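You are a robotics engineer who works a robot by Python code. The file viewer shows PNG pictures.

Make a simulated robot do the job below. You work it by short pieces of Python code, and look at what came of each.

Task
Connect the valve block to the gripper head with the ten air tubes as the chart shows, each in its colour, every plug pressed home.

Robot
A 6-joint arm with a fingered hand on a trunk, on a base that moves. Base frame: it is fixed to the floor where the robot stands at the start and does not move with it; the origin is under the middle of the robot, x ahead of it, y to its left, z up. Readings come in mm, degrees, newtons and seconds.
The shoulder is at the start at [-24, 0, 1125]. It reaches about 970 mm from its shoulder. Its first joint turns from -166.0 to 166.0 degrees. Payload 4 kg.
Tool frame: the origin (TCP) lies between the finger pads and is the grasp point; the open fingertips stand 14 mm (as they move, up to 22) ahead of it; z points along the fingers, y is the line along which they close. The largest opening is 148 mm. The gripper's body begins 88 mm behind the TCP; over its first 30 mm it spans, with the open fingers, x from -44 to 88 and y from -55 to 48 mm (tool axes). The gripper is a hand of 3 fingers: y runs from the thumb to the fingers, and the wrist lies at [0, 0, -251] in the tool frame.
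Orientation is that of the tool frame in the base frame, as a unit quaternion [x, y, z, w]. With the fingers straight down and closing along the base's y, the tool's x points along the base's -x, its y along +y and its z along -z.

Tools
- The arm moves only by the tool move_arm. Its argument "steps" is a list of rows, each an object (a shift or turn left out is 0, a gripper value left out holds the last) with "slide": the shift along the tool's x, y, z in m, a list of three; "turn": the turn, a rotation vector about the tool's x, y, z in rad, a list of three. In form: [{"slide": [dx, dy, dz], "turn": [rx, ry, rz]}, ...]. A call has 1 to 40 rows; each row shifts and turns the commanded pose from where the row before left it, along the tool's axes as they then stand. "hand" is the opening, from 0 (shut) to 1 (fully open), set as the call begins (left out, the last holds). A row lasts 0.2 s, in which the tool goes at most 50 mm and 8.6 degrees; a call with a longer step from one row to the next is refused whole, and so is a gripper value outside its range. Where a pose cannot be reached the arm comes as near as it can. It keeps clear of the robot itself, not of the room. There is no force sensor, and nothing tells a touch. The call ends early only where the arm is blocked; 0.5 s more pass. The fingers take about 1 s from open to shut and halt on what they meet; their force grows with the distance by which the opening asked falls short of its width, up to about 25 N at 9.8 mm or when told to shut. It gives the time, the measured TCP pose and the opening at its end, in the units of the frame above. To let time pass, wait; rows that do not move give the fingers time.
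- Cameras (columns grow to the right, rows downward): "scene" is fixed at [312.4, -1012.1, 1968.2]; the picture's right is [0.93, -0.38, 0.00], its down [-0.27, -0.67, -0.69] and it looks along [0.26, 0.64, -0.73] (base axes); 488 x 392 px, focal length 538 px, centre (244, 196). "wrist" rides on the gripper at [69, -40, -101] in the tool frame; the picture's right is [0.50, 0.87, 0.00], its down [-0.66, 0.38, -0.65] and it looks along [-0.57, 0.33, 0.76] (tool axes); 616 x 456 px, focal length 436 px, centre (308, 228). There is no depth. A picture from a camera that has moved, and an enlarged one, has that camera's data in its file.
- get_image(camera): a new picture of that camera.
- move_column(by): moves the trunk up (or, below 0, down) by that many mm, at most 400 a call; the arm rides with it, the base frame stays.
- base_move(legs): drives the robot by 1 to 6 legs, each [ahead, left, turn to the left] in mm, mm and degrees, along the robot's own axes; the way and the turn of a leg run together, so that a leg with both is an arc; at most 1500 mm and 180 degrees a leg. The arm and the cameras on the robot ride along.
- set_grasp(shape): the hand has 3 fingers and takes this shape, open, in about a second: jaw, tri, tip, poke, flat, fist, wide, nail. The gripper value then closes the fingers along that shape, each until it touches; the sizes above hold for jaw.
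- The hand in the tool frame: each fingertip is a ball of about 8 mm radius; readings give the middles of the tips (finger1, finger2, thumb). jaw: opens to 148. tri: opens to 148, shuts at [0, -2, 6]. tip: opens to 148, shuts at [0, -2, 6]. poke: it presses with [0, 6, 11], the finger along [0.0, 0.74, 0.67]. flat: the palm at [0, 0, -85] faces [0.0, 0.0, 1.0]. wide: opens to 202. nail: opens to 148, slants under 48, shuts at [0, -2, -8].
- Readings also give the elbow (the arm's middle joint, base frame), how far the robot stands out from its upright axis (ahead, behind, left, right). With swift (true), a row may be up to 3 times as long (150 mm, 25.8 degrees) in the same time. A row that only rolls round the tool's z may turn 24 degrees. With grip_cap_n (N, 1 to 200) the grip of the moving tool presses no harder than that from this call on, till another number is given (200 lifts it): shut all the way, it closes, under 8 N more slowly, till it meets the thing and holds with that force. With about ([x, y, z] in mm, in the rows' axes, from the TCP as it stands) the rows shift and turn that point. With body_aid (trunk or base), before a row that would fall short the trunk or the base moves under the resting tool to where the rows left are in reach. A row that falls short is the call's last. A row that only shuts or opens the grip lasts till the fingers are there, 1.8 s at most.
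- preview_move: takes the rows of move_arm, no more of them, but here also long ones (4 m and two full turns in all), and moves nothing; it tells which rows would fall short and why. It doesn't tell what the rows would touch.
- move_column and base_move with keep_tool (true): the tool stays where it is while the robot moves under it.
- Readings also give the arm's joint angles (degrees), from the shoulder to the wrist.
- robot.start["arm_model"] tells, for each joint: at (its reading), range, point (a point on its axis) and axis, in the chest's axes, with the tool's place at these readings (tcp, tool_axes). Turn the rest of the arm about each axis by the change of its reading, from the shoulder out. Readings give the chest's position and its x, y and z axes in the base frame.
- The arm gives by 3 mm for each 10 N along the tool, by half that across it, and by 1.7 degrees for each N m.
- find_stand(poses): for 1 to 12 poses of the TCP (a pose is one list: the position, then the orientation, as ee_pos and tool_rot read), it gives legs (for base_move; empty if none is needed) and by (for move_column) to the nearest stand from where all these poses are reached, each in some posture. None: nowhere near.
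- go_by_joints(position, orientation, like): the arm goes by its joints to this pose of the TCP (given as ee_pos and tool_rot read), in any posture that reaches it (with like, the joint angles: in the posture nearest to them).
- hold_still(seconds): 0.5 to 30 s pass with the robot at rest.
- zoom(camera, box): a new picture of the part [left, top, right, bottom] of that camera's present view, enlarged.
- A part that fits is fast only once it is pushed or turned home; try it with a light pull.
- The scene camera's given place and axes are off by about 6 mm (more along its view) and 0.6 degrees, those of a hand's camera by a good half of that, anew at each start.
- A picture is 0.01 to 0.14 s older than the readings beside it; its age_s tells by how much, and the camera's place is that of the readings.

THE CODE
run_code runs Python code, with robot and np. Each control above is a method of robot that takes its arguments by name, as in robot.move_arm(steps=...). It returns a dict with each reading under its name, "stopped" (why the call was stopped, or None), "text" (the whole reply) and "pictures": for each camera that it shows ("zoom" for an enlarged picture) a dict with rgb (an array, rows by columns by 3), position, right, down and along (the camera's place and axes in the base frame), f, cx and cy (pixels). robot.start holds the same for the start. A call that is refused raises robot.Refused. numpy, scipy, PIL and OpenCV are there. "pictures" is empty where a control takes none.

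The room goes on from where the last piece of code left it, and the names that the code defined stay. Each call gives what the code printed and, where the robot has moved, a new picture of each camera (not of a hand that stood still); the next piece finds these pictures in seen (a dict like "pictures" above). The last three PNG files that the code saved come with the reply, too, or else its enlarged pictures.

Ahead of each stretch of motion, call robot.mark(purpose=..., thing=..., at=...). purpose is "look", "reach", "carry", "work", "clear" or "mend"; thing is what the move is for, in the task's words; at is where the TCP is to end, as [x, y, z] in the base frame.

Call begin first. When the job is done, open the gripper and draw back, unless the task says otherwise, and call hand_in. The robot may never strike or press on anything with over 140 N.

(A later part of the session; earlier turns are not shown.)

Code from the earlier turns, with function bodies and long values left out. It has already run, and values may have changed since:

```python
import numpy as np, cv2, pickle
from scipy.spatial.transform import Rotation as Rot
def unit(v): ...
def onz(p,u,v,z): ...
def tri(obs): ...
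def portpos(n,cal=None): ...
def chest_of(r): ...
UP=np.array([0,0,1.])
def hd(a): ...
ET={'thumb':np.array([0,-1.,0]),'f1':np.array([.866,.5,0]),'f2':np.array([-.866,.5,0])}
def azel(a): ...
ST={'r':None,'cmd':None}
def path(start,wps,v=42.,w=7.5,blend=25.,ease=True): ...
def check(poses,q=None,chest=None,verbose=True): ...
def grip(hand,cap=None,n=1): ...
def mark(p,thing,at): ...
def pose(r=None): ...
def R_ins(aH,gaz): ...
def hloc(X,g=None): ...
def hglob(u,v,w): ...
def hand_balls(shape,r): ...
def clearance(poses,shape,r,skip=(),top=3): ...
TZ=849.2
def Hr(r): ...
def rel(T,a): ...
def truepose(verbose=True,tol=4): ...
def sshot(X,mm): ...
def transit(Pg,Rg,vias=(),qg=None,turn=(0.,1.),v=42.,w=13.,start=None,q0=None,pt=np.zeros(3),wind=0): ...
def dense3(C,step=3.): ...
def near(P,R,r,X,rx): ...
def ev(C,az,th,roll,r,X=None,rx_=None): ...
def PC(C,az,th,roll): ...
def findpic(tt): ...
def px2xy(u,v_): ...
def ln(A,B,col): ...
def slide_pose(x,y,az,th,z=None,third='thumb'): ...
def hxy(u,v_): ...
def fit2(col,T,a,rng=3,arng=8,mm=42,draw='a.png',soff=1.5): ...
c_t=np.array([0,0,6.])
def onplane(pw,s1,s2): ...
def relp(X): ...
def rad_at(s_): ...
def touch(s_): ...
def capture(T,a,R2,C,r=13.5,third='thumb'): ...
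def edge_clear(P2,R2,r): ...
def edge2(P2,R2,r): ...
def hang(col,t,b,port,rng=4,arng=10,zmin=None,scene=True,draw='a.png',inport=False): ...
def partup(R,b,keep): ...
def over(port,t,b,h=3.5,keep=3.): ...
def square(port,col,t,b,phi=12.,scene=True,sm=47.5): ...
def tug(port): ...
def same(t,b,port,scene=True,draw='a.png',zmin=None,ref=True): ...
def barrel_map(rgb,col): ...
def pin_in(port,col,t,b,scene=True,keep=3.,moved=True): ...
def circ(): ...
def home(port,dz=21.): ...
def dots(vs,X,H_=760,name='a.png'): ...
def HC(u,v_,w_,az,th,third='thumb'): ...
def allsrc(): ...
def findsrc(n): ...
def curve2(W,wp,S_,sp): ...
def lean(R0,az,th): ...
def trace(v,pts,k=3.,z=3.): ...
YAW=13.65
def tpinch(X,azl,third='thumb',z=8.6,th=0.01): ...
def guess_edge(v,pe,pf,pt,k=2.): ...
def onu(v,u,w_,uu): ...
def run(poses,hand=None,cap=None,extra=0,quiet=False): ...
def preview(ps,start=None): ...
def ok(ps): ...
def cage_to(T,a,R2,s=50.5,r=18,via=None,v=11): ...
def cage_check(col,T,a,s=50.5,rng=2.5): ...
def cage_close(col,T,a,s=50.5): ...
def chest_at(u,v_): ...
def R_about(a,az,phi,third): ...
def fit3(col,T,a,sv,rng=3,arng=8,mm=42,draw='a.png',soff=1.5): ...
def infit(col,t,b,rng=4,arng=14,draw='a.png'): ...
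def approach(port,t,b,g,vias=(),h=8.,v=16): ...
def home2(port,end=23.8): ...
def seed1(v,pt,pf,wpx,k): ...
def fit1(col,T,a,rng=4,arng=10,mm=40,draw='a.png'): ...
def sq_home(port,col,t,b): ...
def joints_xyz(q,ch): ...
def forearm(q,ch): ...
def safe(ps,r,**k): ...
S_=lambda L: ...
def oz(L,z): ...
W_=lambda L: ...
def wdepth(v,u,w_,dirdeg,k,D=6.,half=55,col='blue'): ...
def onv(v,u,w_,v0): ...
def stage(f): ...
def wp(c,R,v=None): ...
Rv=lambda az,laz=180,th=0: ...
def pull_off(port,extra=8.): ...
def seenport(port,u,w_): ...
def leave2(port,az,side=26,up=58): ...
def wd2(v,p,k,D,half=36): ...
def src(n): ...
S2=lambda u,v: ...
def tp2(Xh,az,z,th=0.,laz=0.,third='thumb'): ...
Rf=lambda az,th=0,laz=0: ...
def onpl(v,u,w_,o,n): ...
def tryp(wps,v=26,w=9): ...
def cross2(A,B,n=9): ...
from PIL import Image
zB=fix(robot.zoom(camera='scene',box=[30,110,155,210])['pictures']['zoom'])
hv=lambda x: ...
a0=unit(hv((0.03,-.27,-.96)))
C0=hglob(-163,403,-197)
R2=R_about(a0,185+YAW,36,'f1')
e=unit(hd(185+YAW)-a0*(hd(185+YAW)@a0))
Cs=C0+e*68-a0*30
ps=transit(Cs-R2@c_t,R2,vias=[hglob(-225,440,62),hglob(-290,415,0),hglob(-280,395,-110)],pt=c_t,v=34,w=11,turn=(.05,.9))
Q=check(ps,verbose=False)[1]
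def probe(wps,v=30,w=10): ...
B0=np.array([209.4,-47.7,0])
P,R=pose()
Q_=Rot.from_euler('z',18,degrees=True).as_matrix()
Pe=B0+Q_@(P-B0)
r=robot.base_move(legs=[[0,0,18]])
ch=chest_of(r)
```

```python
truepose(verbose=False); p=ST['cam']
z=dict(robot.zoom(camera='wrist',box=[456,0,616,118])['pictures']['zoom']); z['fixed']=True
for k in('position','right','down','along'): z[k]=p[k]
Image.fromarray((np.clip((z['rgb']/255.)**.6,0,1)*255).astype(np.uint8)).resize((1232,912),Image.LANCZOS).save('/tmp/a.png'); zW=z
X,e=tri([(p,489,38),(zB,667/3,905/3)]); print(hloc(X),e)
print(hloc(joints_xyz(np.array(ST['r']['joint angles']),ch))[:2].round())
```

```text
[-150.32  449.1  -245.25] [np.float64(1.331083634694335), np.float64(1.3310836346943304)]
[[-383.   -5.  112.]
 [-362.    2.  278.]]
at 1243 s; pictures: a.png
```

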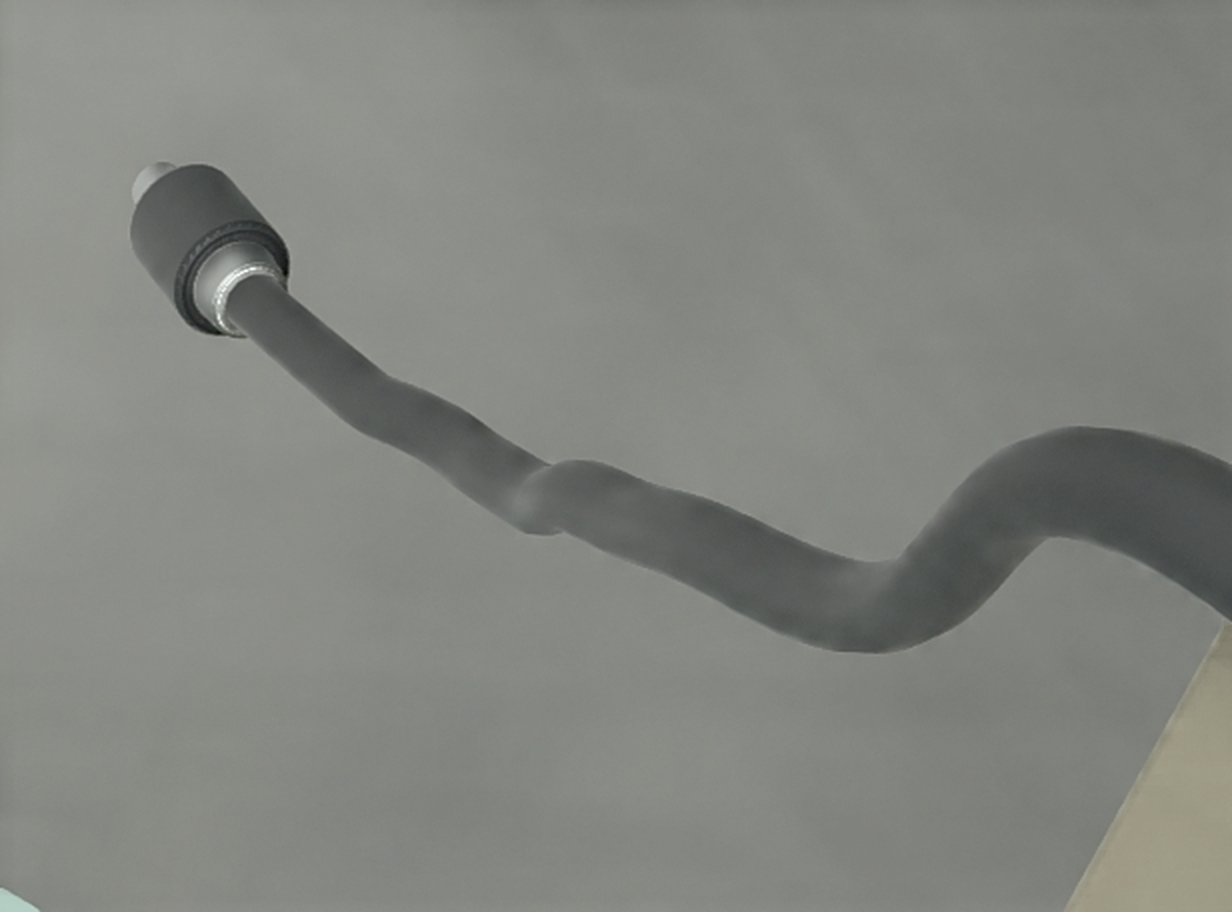

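```python
F,e=tri([(zW,240/2,288/2),(zB,667/3,905/3)]); Tp,e2=tri([(zW,156/2,184/2),(zB,700/3,995/3)]); print(hloc(F),hloc(Tp),e,e2,np.linalg.norm(F-Tp))
a=unit(Tp-F); T=F+a*43
sv=sshot(T-a*25,45); T,a=fit3('black',T,a,sv,rng=4,arng=12,mm=45)
A_=[(370,405),(545,500),(680,535),(860,608),(950,545),(1080,482),(1200,540)]
B_=np.array([(667,905),(630,780),(600,715),(560,660),(470,540),(400,430),(310,330),(278,260),(320,213)],float)
from scipy.interpolate import interp1d
Bi=interp1d(np.arange(len(B_)),B_,axis=0)(np.linspace(0,len(B_)-1,300)); TBp=[]
for u,w_ in A_:
    res=[tri([(zW,u/2,w_/2),(zB,p_[0]/3,p_[1]/3)]) for p_ in Bi]; i=int(np.argmin([r_[1][0] for r_ in res])); TBp.append(res[i][0]); print(hloc(res[i][0]).round(),round(res[i][1][0],1))
```

```text
[-150.99  449.34 -245.88] [-149.12  449.3  -286.4 ] [np.float64(0.5189736249134765), np.float64(0.5189736249134458)] [np.float64(0.7331293228898963), np.float64(0.733129322889759)] 40.56421968986049
refined [297.17 421.3  561.9 ] (21.5, -87.1) n 296 inl 227 med 0.069 off [-0.71 -1.15] sd [0.34 0.12 0.76]
tip H [-148.   449.2 -287.3] (21.5, -87.1) s50 [-150.6  448.8 -237.4]
[-151.  451. -202.] 0.1
[-160.  463. -142.] 0.0
[-170.  475. -101.] 0.1
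[-178.  484.  -62.] 0.0
[-184.  494.  -47.] 0.0
[-188.  503.  -32.] 0.0
[-189.  505.  -19.] 0.1
at 1243 s; pictures: a.png
```

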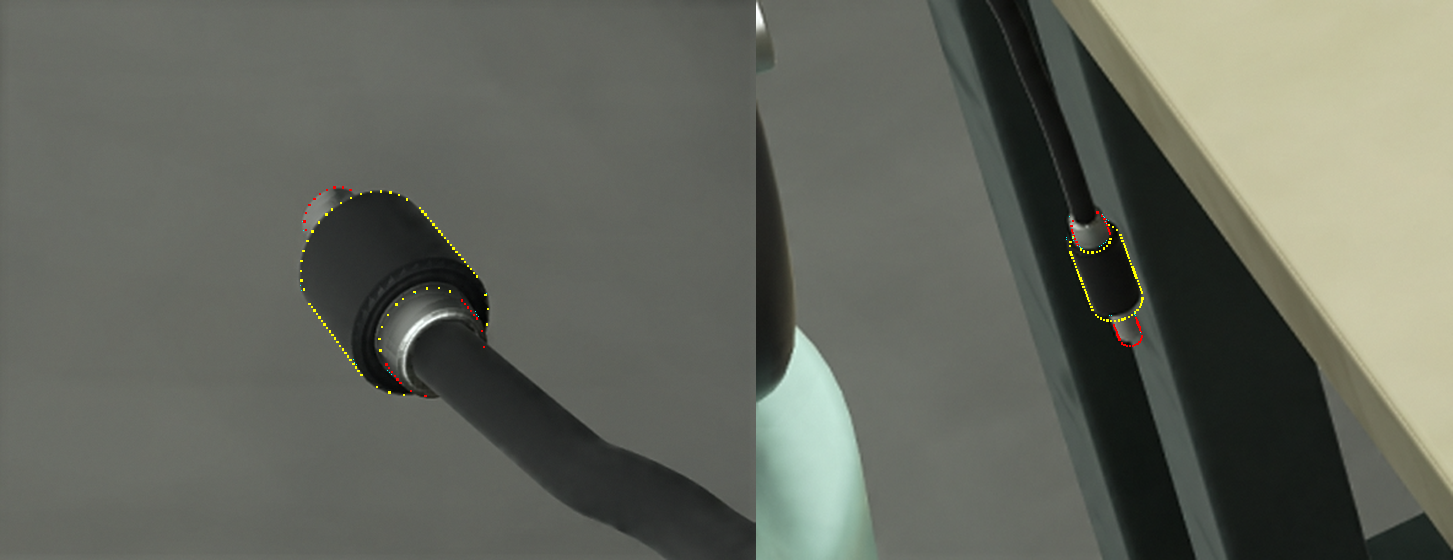

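```python
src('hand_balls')
def gaps(ps,r,X,rx=3.):
    B=hand_balls('jaw',r); C=np.array([b[1] for b in B]); rad=np.array([b[2] for b in B]); out=[]
    for p in ps:
        W=p[0]+C@p[1].T; d=np.linalg.norm(W[:,None]-X[None],axis=2)-rad[:,None]-rx; i,j=np.unravel_index(d.argmin(),d.shape); out.append((round(float(d[i,j])),B[i][0]))
    return out
TBx=dense3(np.array([T-a*45]+TBp+[hglob(-177,496,4)]))
P,R=pose(); ST['cmd']=(P,R); C=T-a*50
for az in (195,210,225):
    R2=R_about(a,az+YAW,36,'f1'); e=unit(hd(az+YAW)-a*(hd(az+YAW)@a)); Cs=C+e*42-a*14
    ps=transit(Cs-R2@c_t,R2,vias=[hglob(-300,450,-40),hglob(-250,425,-170)],pt=c_t,v=34,w=11,turn=(0,.8))
    print(az,gaps(ps[::2]+[ps[-1],(C-R2@c_t,R2)],18,TBx))
    try: safe(ps+[(C-R2@c_t,R2)],18); ok(ps+[(C-R2@c_t,R2)])
    except Exception as ex: print(ex)
    e_,Q=check(ps+[(C-R2@c_t,R2)],verbose=False); print(Q[-1].round(),round(forearm(Q[-1],ch)))
```

```text
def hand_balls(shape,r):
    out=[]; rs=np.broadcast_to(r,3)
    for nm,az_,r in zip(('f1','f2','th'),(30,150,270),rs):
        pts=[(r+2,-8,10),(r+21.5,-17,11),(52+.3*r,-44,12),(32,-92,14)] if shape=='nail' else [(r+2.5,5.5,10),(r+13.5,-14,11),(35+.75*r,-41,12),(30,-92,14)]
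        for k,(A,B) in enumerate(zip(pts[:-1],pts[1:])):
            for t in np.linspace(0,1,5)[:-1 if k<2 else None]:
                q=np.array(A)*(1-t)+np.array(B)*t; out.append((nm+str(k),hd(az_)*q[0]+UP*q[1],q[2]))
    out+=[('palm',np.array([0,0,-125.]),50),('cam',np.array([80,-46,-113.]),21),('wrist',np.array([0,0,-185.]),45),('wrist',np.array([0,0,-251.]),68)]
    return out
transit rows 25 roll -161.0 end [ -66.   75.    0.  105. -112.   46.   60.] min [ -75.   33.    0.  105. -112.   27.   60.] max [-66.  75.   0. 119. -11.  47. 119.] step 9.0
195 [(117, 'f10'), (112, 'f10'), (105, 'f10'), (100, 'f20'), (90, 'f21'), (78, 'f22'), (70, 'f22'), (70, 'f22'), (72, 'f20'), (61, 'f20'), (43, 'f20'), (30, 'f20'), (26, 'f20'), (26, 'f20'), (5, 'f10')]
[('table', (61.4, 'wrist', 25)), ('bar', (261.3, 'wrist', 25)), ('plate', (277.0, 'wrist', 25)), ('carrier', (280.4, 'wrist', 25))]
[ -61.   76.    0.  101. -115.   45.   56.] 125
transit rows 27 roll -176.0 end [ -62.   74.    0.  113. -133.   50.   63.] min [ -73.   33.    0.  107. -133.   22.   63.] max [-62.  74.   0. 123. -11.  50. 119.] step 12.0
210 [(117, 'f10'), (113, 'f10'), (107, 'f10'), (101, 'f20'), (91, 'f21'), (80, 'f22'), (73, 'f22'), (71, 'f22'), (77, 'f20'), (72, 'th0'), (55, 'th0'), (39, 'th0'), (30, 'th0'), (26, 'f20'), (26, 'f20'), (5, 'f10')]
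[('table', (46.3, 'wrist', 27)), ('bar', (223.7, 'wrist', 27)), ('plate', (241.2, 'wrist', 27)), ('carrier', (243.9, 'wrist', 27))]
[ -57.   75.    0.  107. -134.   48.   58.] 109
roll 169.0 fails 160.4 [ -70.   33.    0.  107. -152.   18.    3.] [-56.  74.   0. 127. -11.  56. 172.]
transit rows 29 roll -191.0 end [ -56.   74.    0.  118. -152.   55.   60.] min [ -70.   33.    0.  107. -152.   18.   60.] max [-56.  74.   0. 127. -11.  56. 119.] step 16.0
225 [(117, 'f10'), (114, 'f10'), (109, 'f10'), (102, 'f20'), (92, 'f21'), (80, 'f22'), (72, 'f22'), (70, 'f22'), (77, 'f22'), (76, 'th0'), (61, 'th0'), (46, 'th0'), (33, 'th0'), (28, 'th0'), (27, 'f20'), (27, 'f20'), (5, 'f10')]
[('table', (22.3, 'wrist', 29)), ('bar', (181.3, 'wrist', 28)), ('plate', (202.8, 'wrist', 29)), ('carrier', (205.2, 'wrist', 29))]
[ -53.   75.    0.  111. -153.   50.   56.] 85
at 1243 s; pictures: scene, wrist
```

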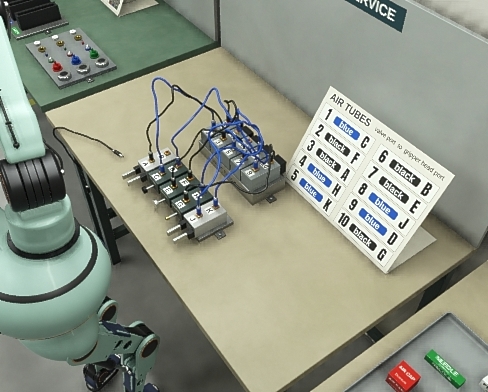

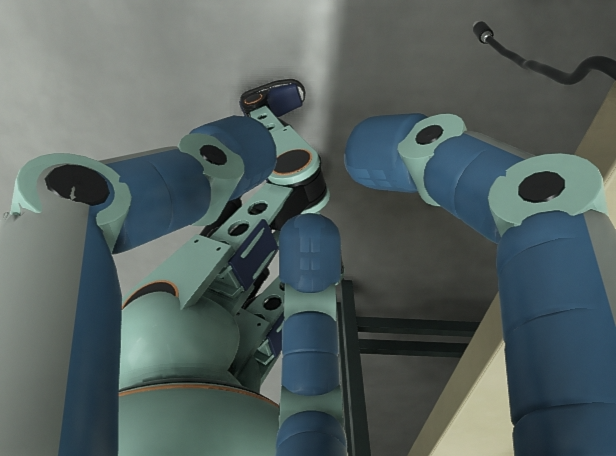

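```python
az=197; P,R=pose(); ST['cmd']=(P,R); C=T-a*50
R2=R_about(a,az+YAW,36,'f1'); e=unit(hd(az+YAW)-a*(hd(az+YAW)@a)); Cs=C+e*42-a*14
ps=transit(Cs-R2@c_t,R2,vias=[hglob(-300,455,-40),hglob(-250,430,-170)],pt=c_t,v=34,w=11,turn=(0,.8)); safe(ps,18); ok(ps)
mark('reach',ST['thing'],C-R2@c_t); run(ps,hand=Hr(18),cap=200,extra=1)
truepose(verbose=False); T0,a0=T.copy(),a.copy(); T,a=fit3('black',T,a,sv,rng=3,arng=6); print(T-T0)
```

```text
transit rows 25 roll -163.0 end [ -66.   75.    0.  106. -115.   47.   60.] min [ -74.   33.    0.  106. -115.   26.   60.] max [-66.  75.   0. 118. -11.  47. 119.] step 9.0
[('table', (67.9, 'f22', 11)), ('bar', (270.9, 'wrist', 24)), ('plate', (289.9, 'cam', 24)), ('carrier', (294.4, 'wrist', 24))]
t 1248.3 P [255.24 397.86 630.03] dP [0.43 1.04 1.64] dR [ 0.21 -0.17 -0.3 ] w 19.2 tips [[15.7, 8.9, 6.5], [-14.8, 9.6, 5.6], [-0.3, -18.0, 5.1]] q [ -66.   75.    0.  106. -114.   47.   60.]
refined [298.52 420.96 562.2 ] (11.5, -86.9) n 220 inl 168 med 0.039 off [-0.37  0.16] sd [0.21 0.29 0.25]
tip H [-146.8  448.5 -287. ] (11.5, -86.9) s50 [-149.5  448.6 -237.1]
[ 1.35 -0.34  0.3 ]
at 1248 s; pictures: scene, wrist, a.png
```

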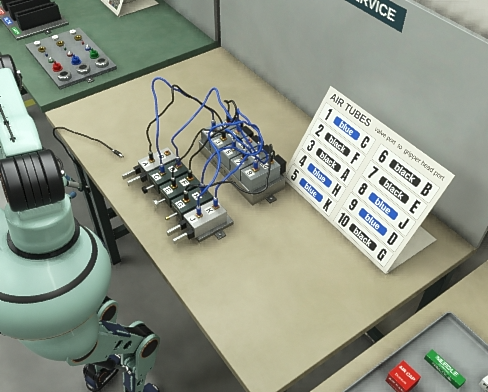

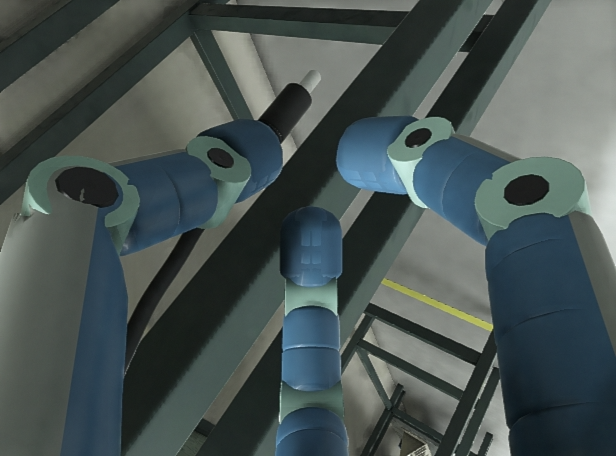

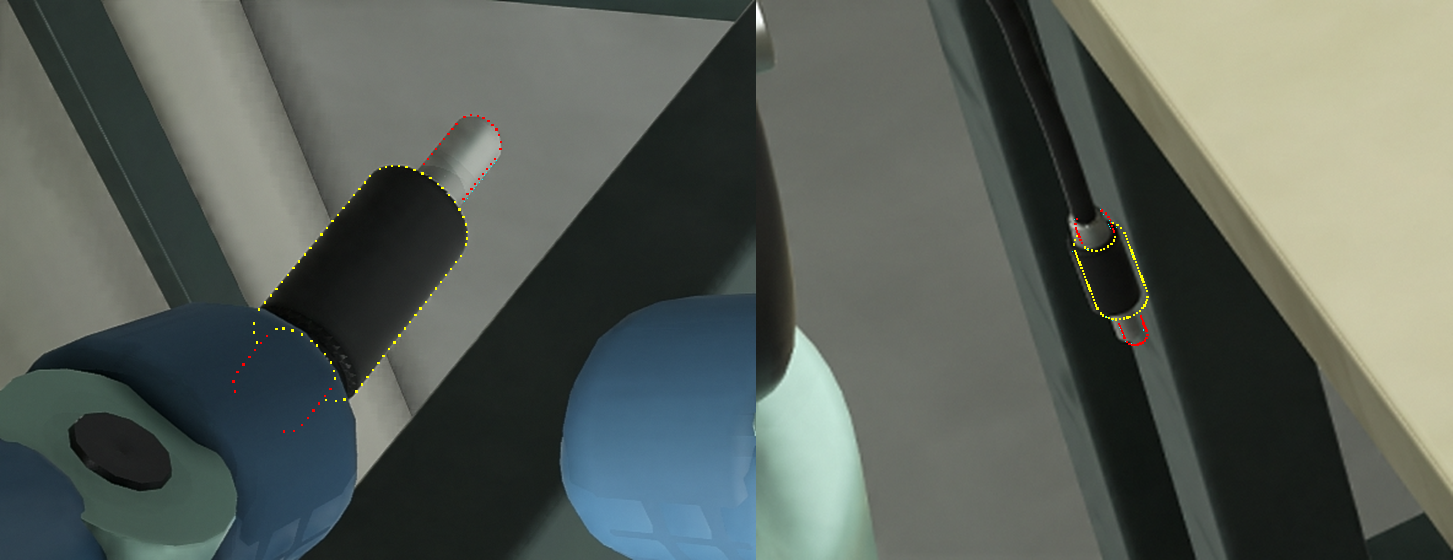

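```python
C=T-a*50; R2=R_about(a,az+YAW,36,'f1')
cage_to(T,a,R2,s=50,r=18,via=[C+e*18-a*5])
truepose(verbose=False); T0=T.copy(); T,a=fit3('black',T,a,sv,rng=2.5,arng=6); print(T-T0); rel(T,a)
P,R=pose(); d=circ()-(T-a*50); print('centre off: along',(d@a).round(1),'tool xy',(R.T@(d-a*(d@a))).round(1))
```

```text
transit rows 7 roll -1.0 end [ -60.   76.    0.  101. -117.   45.   55.] min [ -66.   75.    0.  101. -117.   45.   55.] max [ -60.   76.    0.  106. -114.   47.   60.] step 1.0
[(30.8, 'th0'), (24.2, 'th0'), (17.6, 'th0'), (12.1, 'th0'), (8.3, 'th0'), (3.0, 'f10'), (0.2, 'f10')]
[('table', (59.7, 'wrist', 6)), ('bar', (257.5, 'wrist', 6)), ('plate', (273.4, 'wrist', 6)), ('carrier', (276.7, 'wrist', 6))]
t 1250.0 P [291.36 418.74 616.5 ] dP [-1.22  0.18 -0.29] dR [-0.01 -0.09  0.2 ] w 19.2 tips [[15.7, 8.9, 6.5], [-14.8, 9.6, 5.6], [-0.3, -18.0, 5.1]] q [ -60.   76.    0.  101. -117.   45.   55.]
refined [296.84 420.46 563.76] (27.7, -86.7) n 296 inl 220 med 0.062 off [-0.05 -0.62] sd [0.13 0.24 0.21]
tip H [-148.6  448.4 -285.4] (27.7, -86.7) s50 [-151.4  447.7 -235.5]
[-1.68 -0.5   1.56]
f1: s 37.2 lat 0.0 up -13.4 z -249.1 | f2: s 52.9 lat 17.3 up 6.3 z -232.3 | th: s 54.5 lat -13.8 up 8.8 z -230.5 r [18.  17.6 18. ] tz [6.5 5.6 5.1]
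centre off: along 1.8 tool xy [-1.   0.6  0.4]
at 1250 s; pictures: scene, wrist, a.png
```

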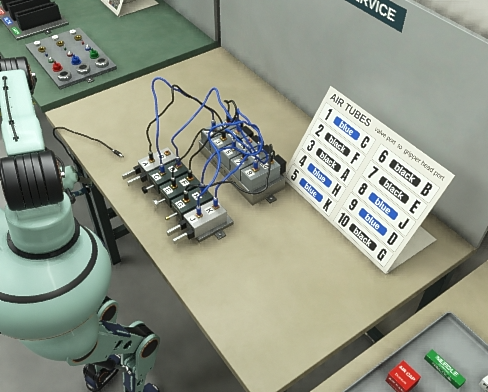

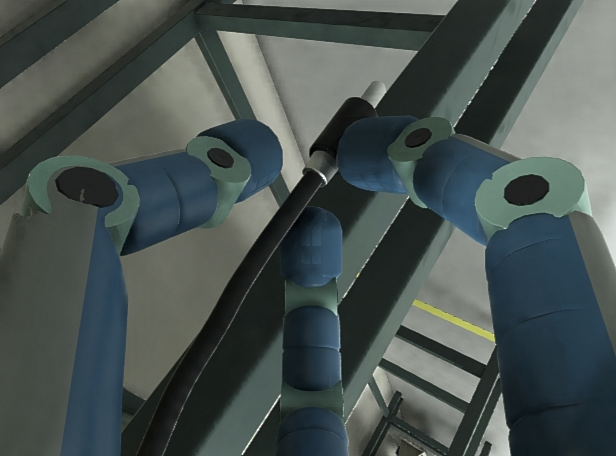

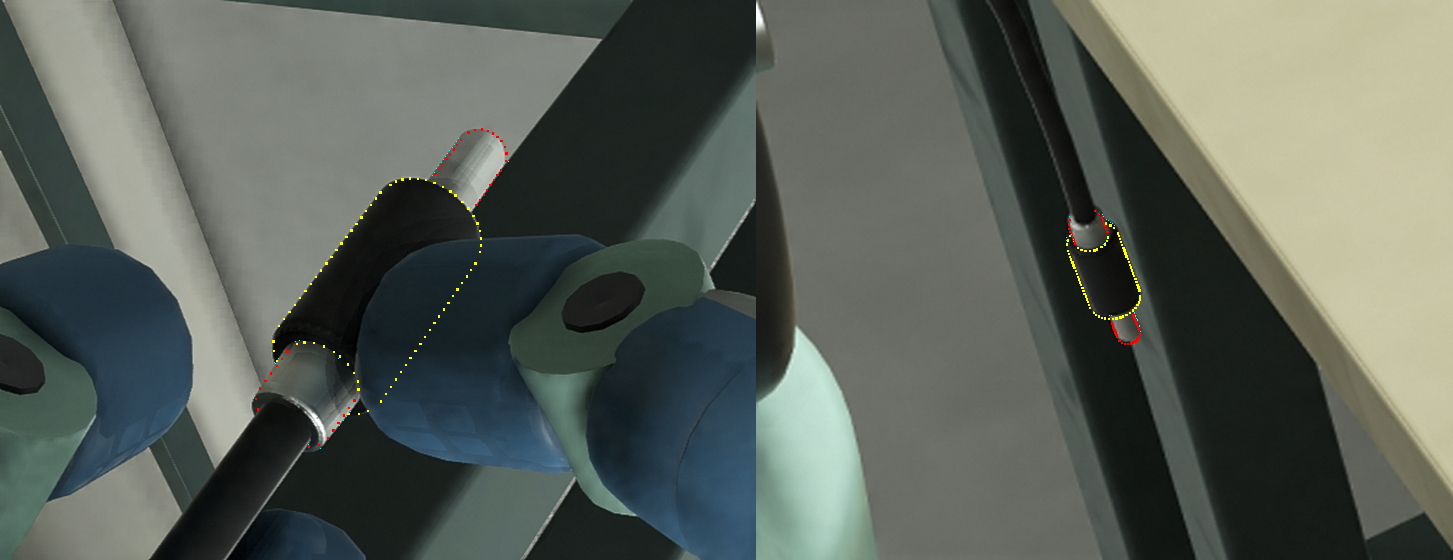

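```python
Pc,Rc=ST['cmd']; run([(Pc-a*1.5,Rc)],extra=0,quiet=True); grip(0,14)
b=unit(np.array([0,0,1])+unit(ET['f1'])*np.tan(np.radians(26))); t=c_t+b*53; t,b=infit('black',t,b)
```

```text
t 1251.8 P [290.83 419.86 617.07] dP [-1.67  1.34 -1.22] dR [-0.1  -0.    0.33] w 0.0 tips [[5.4, 3.2, 6.3], [-8.9, 7.0, 7.9], [-0.5, -8.8, 9.0]] q [ -60.   76.    0.  101. -117.   45.   55.]
t [11.98 10.59 57.85] b [0.28 0.2  0.94] phi 19.9 s 53.2
at 1252 s; pictures: scene, wrist, a.png
```

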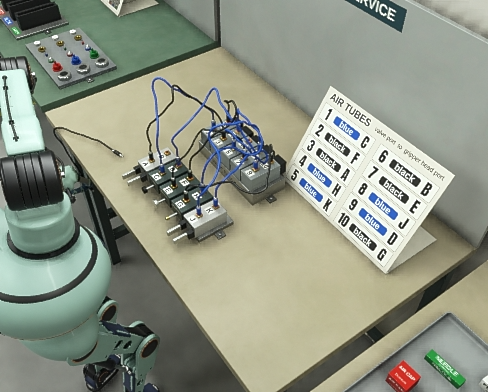

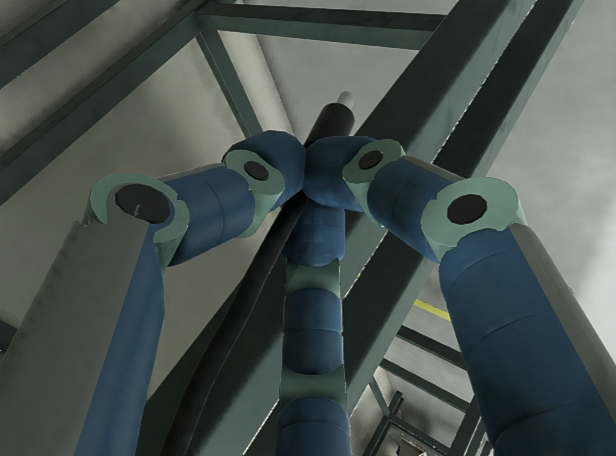

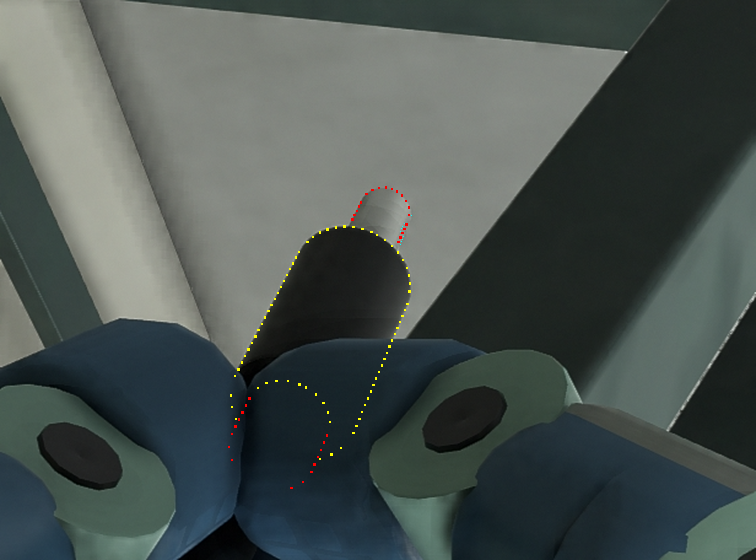

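```python
P,R=pose(); ST['cmd']=(P,R)
wps=[wp((-215,438,-222),Rv(317,197,33)),wp((-255,435,-90),Rv(315,197,26)),wp((-255,435,130),Rv(305,197,14)),wp((-225,425,340),Rv(270,197,4)),wp((-205,410,470),Rv(215,197,0))]
ps=path(ST['cmd'],wps,v=36,w=9); print(len(ps)); safe(ps,10); ok(ps); check(ps)
mark('carry',ST['thing'],ps[-1][0]); run(ps,extra=2)
```

```text
32
[('table', (-61.4, 'wrist', 8)), ('bar', (217.2, 'cam', 10)), ('plate', (219.4, 'cam', 9)), ('carrier', (227.4, 'cam', 10))]
Traceback (most recent call last):
  File "code681", line 3, in <module>
    ps=path(ST['cmd'],wps,v=36,w=9); print(len(ps)); safe(ps,10); ok(ps); check(ps)
                                                     ~~~~^^^^^^^
  File "code419", line 3, in safe
    _safe0(ps,r,**k); Q=check(ps,q=k.get('q'),verbose=False)[1]; f=[forearm(q,ch) for q in Q[1:]]
    ~~~~~~^^^^^^^^^^
  File "code195", line 4, in safe
    if bad: raise RuntimeError('too close %s'%bad)
            ^^^^^^^^^^^^^^^^^^^^^^^^^^^^^^^^^^^^^^
RuntimeError: too close [('table', (-61.4, 'wrist', 8))]
at 1252 s; pictures: none, as the robot has not moved
```

```python
P,R=pose(); ST['cmd']=(P,R); print(np.degrees(np.linalg.norm(Rot.from_matrix(R.T@Rv(317,17,38)).as_rotvec())))
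wps=[wp((-215,438,-222),Rv(317,17,34)),wp((-255,435,-90),Rv(315,17,26)),wp((-255,435,130),Rv(305,17,14)),wp((-225,425,340),Rv(270,17,4)),wp((-205,410,470),Rv(215,17,0))]
ps=path(ST['cmd'],wps,v=36,w=9); print(len(ps)); safe(ps,10); ok(ps); check(ps)
mark('carry',ST['thing'],ps[-1][0]); run(ps,extra=2)
```

```text
1.4470414798160929
26
[('table', (56.3, 'th2', 6)), ('bar', (258.3, 'cam', 6)), ('plate', (279.5, 'wrist', 0)), ('carrier', (282.0, 'wrist', 0))]
Traceback (most recent call last):
  File "code682", line 3, in <module>
    ps=path(ST['cmd'],wps,v=36,w=9); print(len(ps)); safe(ps,10); ok(ps); check(ps)
                                                                  ~~^^^^
  File "code369", line 3, in ok
    if not s_.startswith('every row'): raise RuntimeError(s_.split('\n')[0])
                                       ^^^^^^^^^^^^^^^^^^^^^^^^^^^^^^^^^^^^^
RuntimeError: would fall short: row 15, 16, 17, 18, 19, 20, 21, 22, 23, 24, 25, 26 (row 15: the arm would meet the robot's body; short by 7.0 mm and 1.0 degrees; another posture of the arm reaches the last pose; with body_aid the robot looks for a place from which the rows are in reach)
at 1252 s; pictures: scene, wrist
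```

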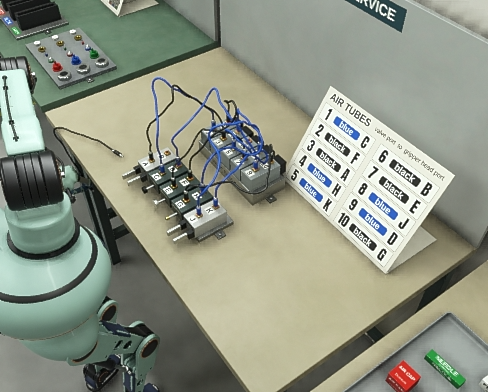

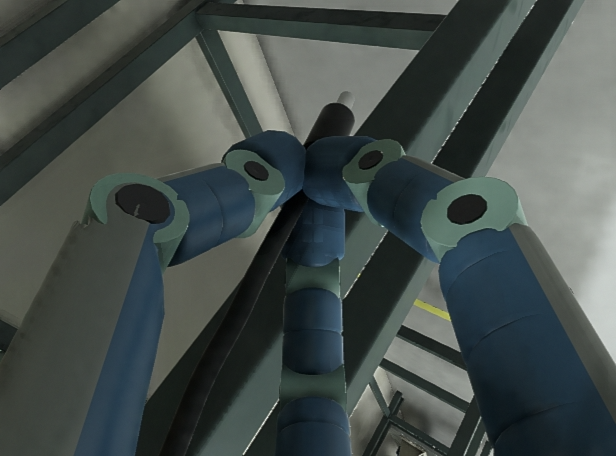

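```python
Q=check(ps,verbose=False)[1]
for i in range(8,27,2): print(i,hloc(ps[i-1][0]).round(),Q[i].round())
wps=[wp((-215,438,-222),Rv(317,17,34)),wp((-245,445,-90),Rv(315,17,24)),wp((-232,455,60),Rv(310,17,10)),wp((-195,455,200),Rv(295,17,2)),wp((-170,450,340),Rv(265,17,0)),wp((-165,440,470),Rv(215,17,0))]
ps=probe(wps,v=36,w=9); print(clearance(ps,'jaw',10)); check(ps);
```

```text
8 [-257.  434.  -35.] [-71.  41.   0. 123. -81.  29.  31.]
10 [-257.  434.   35.] [-70.  30.   0. 123. -58.  30.  10.]
12 [-257.  435.  105.] [-69.  21.   0. 121. -39.  36.  -9.]
14 [-251.  433.  174.] [-68.  14.   0. 116. -26.  46. -17.]
16 [-241.  430.  243.] [-66.   8.   0. 109. -18.  57. -16.]
18 [-230.  426.  313.] [-63.   5.   0. 101. -13.  69. -11.]
20 [-222.  422.  367.] [-62.   4.   0.  93. -10.  78.  -1.]
22 [-216.  418.  408.] [-61.   4.   0.  86.  -9.  86.  14.]
24 [-209.  413.  450.] [-60.   5.   0.  78.  -7.  94.  30.]
26 [-205.  410.  476.] [-59.   6.   0.  72.  -6.  98.  40.]
ok [-55.  13.   0.  61.  -6. 101.  35.] every row is in reach
fingertips at the 
[('table', (39.3, 'th1', 7)), ('bar', (255.4, 'cam', 6)), ('carrier', (279.1, 'cam', 7))]
rows 25 ik err 0.06 end [-55.  13.   0.  61.  -6. 101.  35.] min [ -69.   11.    0.   61. -117.   26.  -36.] max [-54.  76.   0. 119.  -6. 101.  58.] step 17.0
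at 1252 s; pictures: scene, wrist
```

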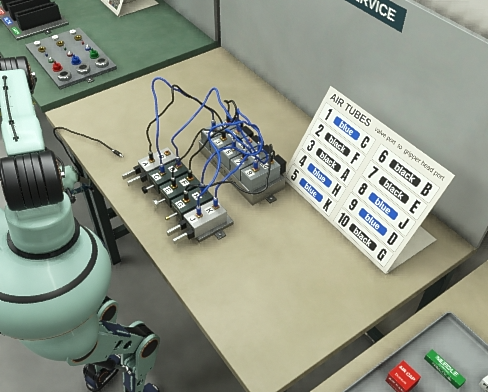

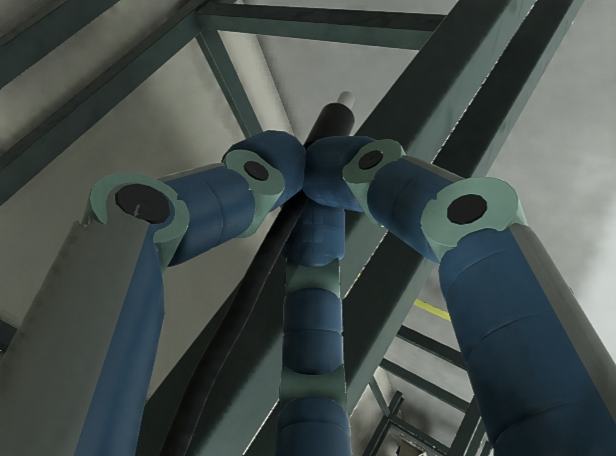

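```python
wps=[wp((-215,438,-222),Rv(317,17,34)),wp((-245,435,-90),Rv(317,17,24)),wp((-232,445,60),Rv(315,17,10)),wp((-195,452,200),Rv(305,17,2)),wp((-172,448,340),Rv(275,17,0)),wp((-172,435,470),Rv(220,17,0))]
ps=path(ST['cmd'],wps,v=32,w=9); print(len(ps)); safe(ps,10); ok(ps); check(ps)
mark('carry',ST['thing'],ps[-1][0]); run(ps,extra=2)
v=sshot(hglob(-170,440,260),330); Image.fromarray(v['rgb']).resize((976,784),Image.LANCZOS).save('a.png')
```

```text
28
[('table', (38.1, 'th1', 8)), ('bar', (244.1, 'cam', 8)), ('carrier', (268.1, 'cam', 8)), ('plate', (272.9, 'cam', 7))]
rows 28 ik err 0.07 end [-56.  12.   0.  64.  -6. 101.  31.] min [ -68.   10.    0.   64. -117.   25.  -46.] max [-55.  76.   0. 121.  -6. 101.  59.] step 16.0
t 1258.4 P [ 279.42  401.36 1326.41] dP [ 2.17 -0.5   1.21] dR [-0.17  0.22  0.08] w 0.0 tips [[5.4, 3.2, 6.3], [-7.5, 6.5, 7.2], [0.1, -9.5, 7.6]] q [-55.  12.   0.  63.  -6. 101.  30.]
at 1260 s; pictures: scene, wrist, a.png
```

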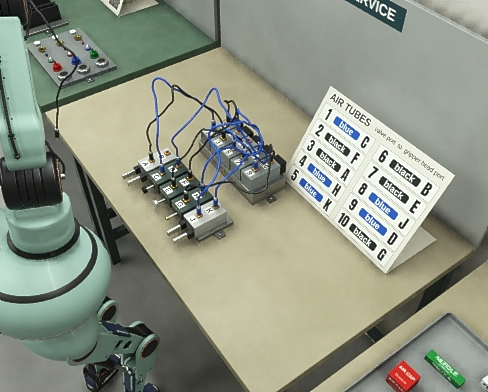

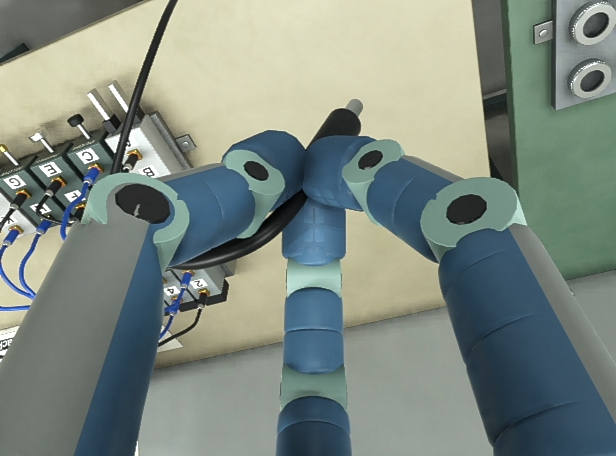

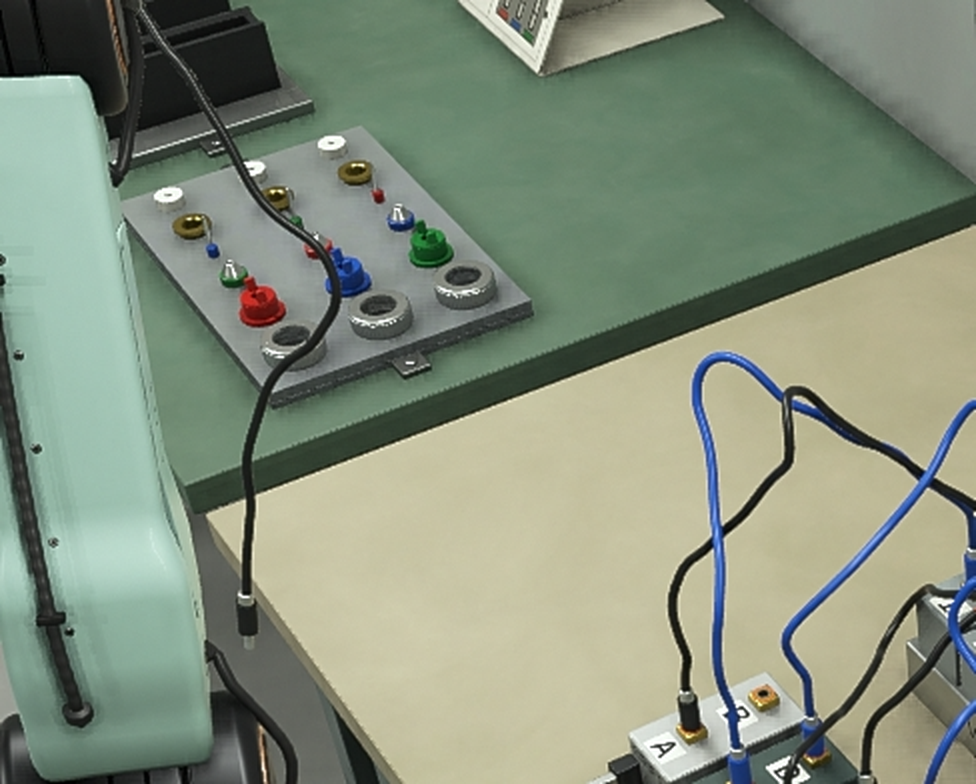

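```python
P,R=pose(); ST['cmd']=(P,R)
wps=[wp((-180,420,440),Rv(160)),wp((-180,400,375),Rv(100))]
ps=path(ST['cmd'],wps,v=24,w=9); print(len(ps)); safe(ps,10); ok(ps); check(ps)
mark('carry',ST['thing'],ps[-1][0]); run(ps,extra=2)
v=sshot(hglob(-170,420,200),330); Image.fromarray(v['rgb']).resize((976,784),Image.LANCZOS).save('a.png')
```

```text
15
[('table', (365.5, 'f10', 14)), ('plugA', (395.7, 'f10', 14)), ('mod', (403.6, 'f10', 14)), ('carrier', (411.9, 'f10', 14))]
rows 15 ik err 0.07 end [-54.   3.   0.  90.  -6.  82. 151.] min [-56.   3.   0.  63.  -6.  82.  30.] max [-54.  12.   0.  90.  -6. 101. 151.] step 9.0
t 1265.6 P [ 278.41  365.74 1229.78] dP [ 0.68 -0.22 -0.42] dR [-0.12 -0.29 -0.07] w 0.0 tips [[3.9, 1.7, 5.9], [-7.8, 7.8, 8.4], [0.1, -9.5, 7.6]] q [-54.   4.   0.  90.  -6.  82. 151.]
at 1267 s; pictures: scene, wrist, a.png
```

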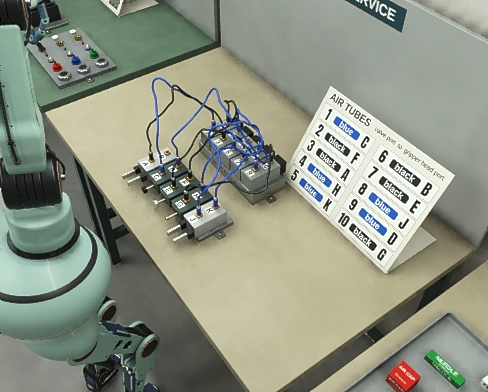

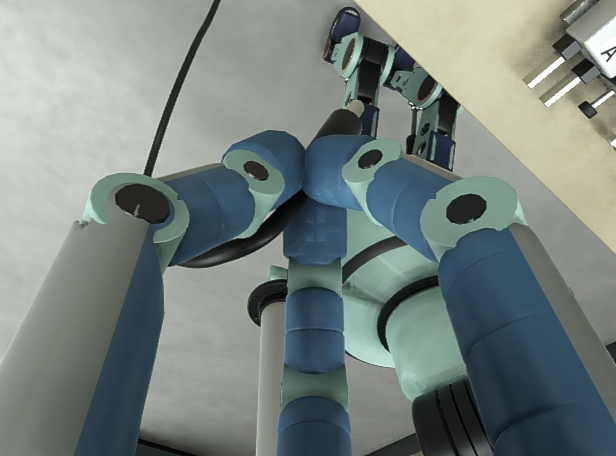

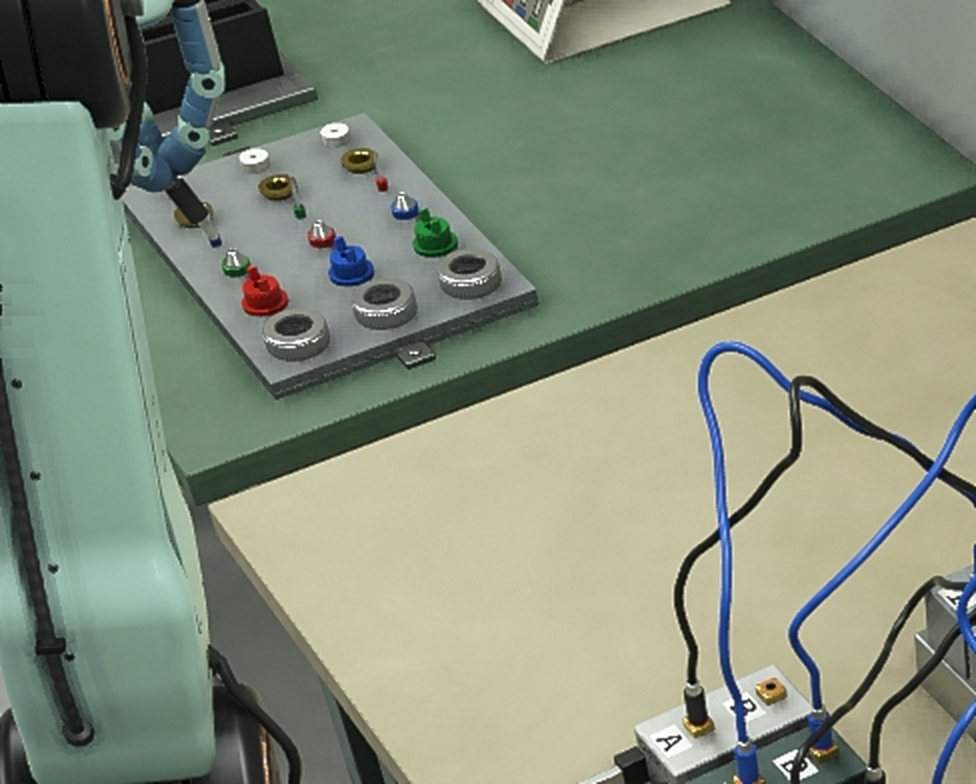

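```python
P,R=pose(); ST['cmd']=(P,R)
wps=[wp((-160,385,270),Rv(98)),wp((-95,350,185),Rv(95,150,5)),wp((-10,295,150),Rv(92,150,10))]
ps=path(ST['cmd'],wps,v=28,w=9); print(len(ps)); safe(ps,10); ok(ps); check(ps)
mark('carry',ST['thing'],ps[-1][0]); run(ps,extra=2)
P,R=truepose(); T,a=fit2('black',P+R@t,R@b,rng=4,arng=12); t=R.T@(T-P); b=R.T@a; print(t,b,np.degrees(np.arccos(b[2])),(T-circ())@a)
v=sshot(hglob(0,220,180),330); Image.fromarray(v['rgb']).resize((976,784),Image.LANCZOS).save('b.png')
```

```text
14
[('table', (138.3, 'f10', 13)), ('mod', (151.5, 'f10', 13)), ('plugA', (152.6, 'f20', 13)), ('tabL', (162.7, 'f10', 13))]
rows 14 ik err 0.0 end [-19.  18.   0. 107.   8.  53. 118.] min [-54.   4.   0.  90.  -6.  52. 118.] max [-19.  18.   0. 111.   8.  82. 151.] step 4.0
t 1271.6 P [ 465.45  305.5  1004.88] dP [-3.26  1.74 -0.23] dR [0.22 0.11 0.04] w 0.0 tips [[3.9, 1.7, 5.9], [-8.0, 6.7, 8.0], [0.1, -9.5, 7.6]] q [-19.  18.   0. 107.   9.  53. 118.]
no ports seen
refined [471.36 297.02 947.08] (-41.1, -75.8) n 225 inl 177 med 0.061 off [ 0.14 -0.04] sd [0.37 0.3  0.84]
tip H [ -8.1 287.3  97.9] (-41.1, -75.8) s50 [-15.2 297.3 146.4]
f1: s 51.6 lat 4.5 up 5.3 z 149.2 | f2: s 51.5 lat -8.3 up 2.6 z 148.4 | th: s 54.4 lat 7.4 up -6.0 z 149.2 r [ 4.3 10.4  9.5] tz [5.9 8.  7.6]
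[11.82 15.36 55.54] [0.27 0.3  0.91] 23.840999415470453 53.28851488007964
at 1272 s; pictures: scene, wrist, a.png, b.png
```

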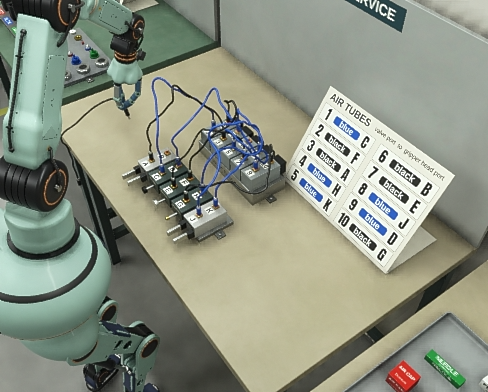

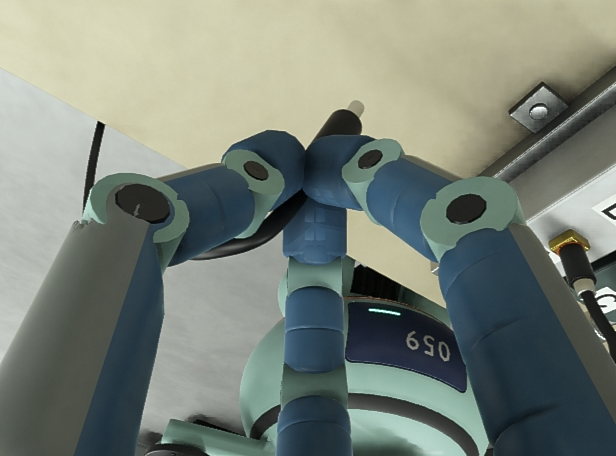

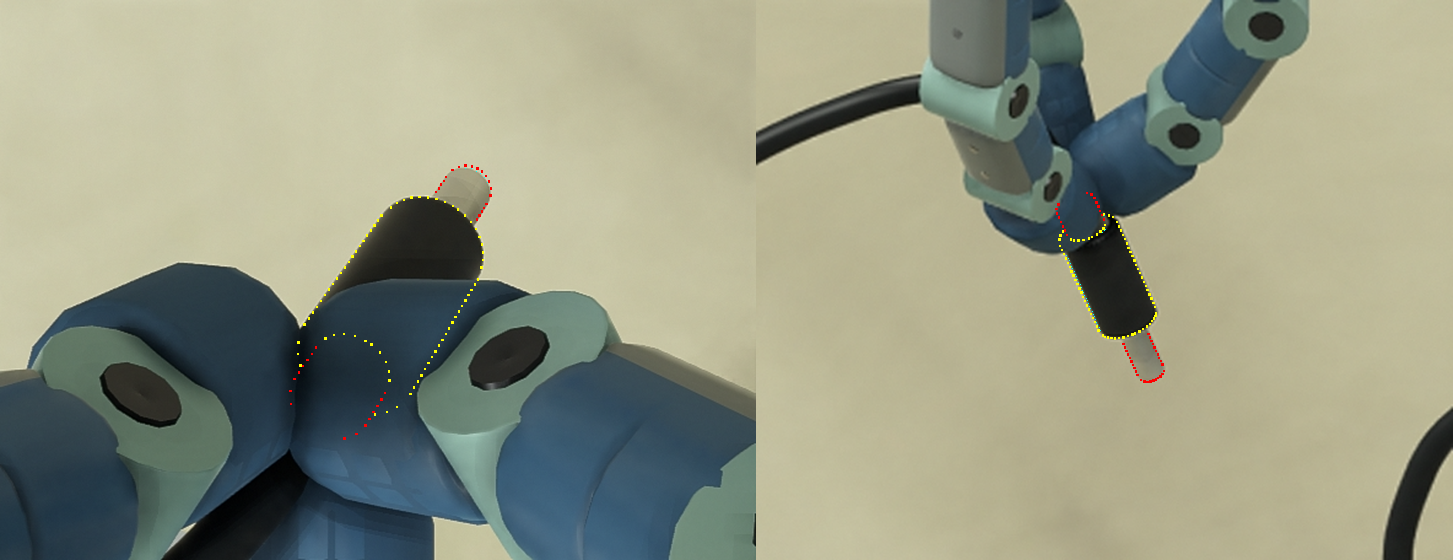

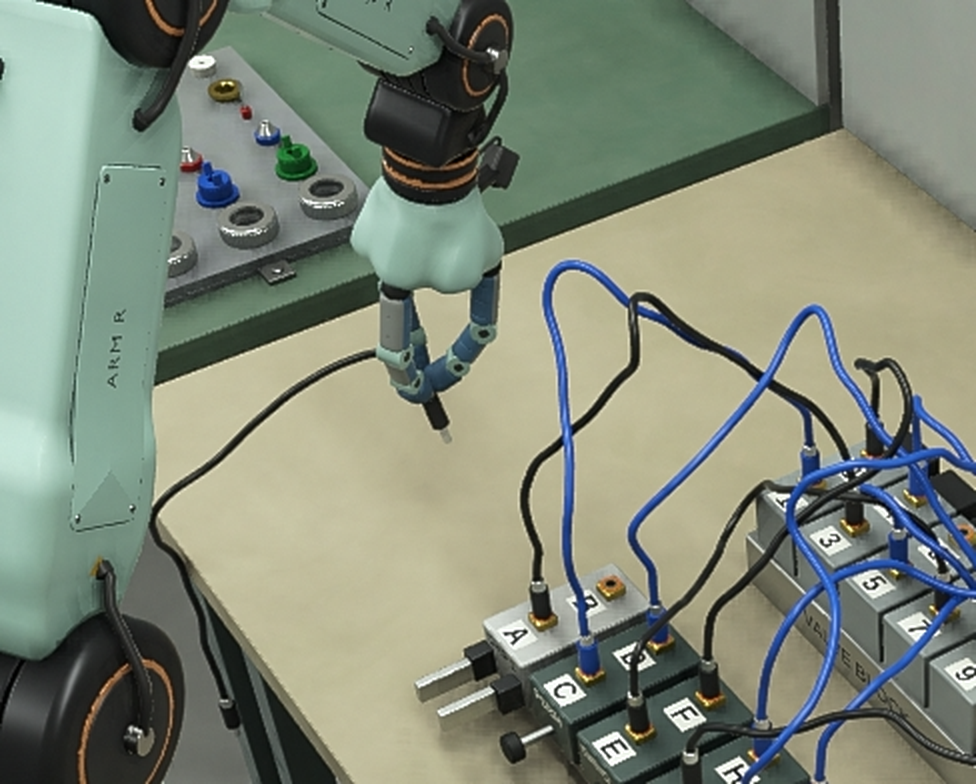

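```python
print(hloc(onz(v,160/2,510/2,TZ+3)).round())
for g in (150,160,170):
    R2=R_ins(b,g+YAW); P2=portpos('B')+UP*9-R2@t; th=R2@np.array([0,-1,0.]); print(g,'thumb az',round(azel(th)[0]-YAW),'wrist',hloc(P2-R2[:,2]*251).round(),'cam',hloc(P2+R2@np.array([80,-46,-113])).round(),clearance([(P2,R2)],'jaw',10))
```

```text
[-175.  453.    3.]
150 thumb az 105 wrist [119.  76. 362.] cam [132. 173. 228.] [('plugA', (41.3, 'f20', 0)), ('plugD', (47.5, 'f20', 0)), ('fitB', (48.1, 'f10', 0))]
160 thumb az 115 wrist [126.  93. 362.] cam [123. 190. 228.] [('plugA', (42.8, 'f20', 0)), ('plugD', (46.7, 'f20', 0)), ('fitB', (48.1, 'f10', 0))]
170 thumb az 125 wrist [131. 111. 362.] cam [110. 206. 228.] [('plugA', (44.1, 'th0', 0)), ('plugD', (46.4, 'f20', 0)), ('fitB', (48.1, 'f10', 0))]
at 1272 s; pictures: none, as the robot has not moved
```

```python
approach('B',t,b,155+YAW,[hglob(14,222,90),hglob(25,165,80)],h=9,v=17)
t,b=hang('black',t,b,'B')
v=sshot(hglob(0,200,150),330); Image.fromarray(v['rgb']).resize((976,784),Image.LANCZOS).save('b.png')
```

```text
transit rows 14 roll -20.0 end [  7.  23.   0. 105.  16.  66.  68.] min [-19.  18.   0. 105.   9.  53.  68.] max [  7.  23.   0. 107.  16.  66. 118.] step 5.0
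[('plugA', (41.4, 'f20', 11)), ('plugD', (47.1, 'f20', 13)), ('fitB', (48.1, 'f10', 13)), ('mod', (56.0, 'f10', 13))]
t 1275.8 P [547.33 148.72 980.69] dP [ 0.18 -2.36 -1.34] dR [-0.23  0.11 -0.  ] w 0.0 tips [[3.9, 1.7, 5.9], [-8.0, 6.7, 8.0], [0.1, -9.5, 7.6]] q [  8.  23.   0. 105.  15.  66.  68.]
refined [540.15 147.52 922.89] (-158.9, -87.8) n 180 inl 134 med 0.061 off [0.23 0.06] sd [0.14 0.11 0.24]
t [10.73 14.3  55.91] b [0.24 0.29 0.93] phi 22.1 tip-port [-1.96 -2.77  8.46] lean [-2.01 -0.78]
at 1278 s; pictures: scene, wrist, a.png, b.png
```

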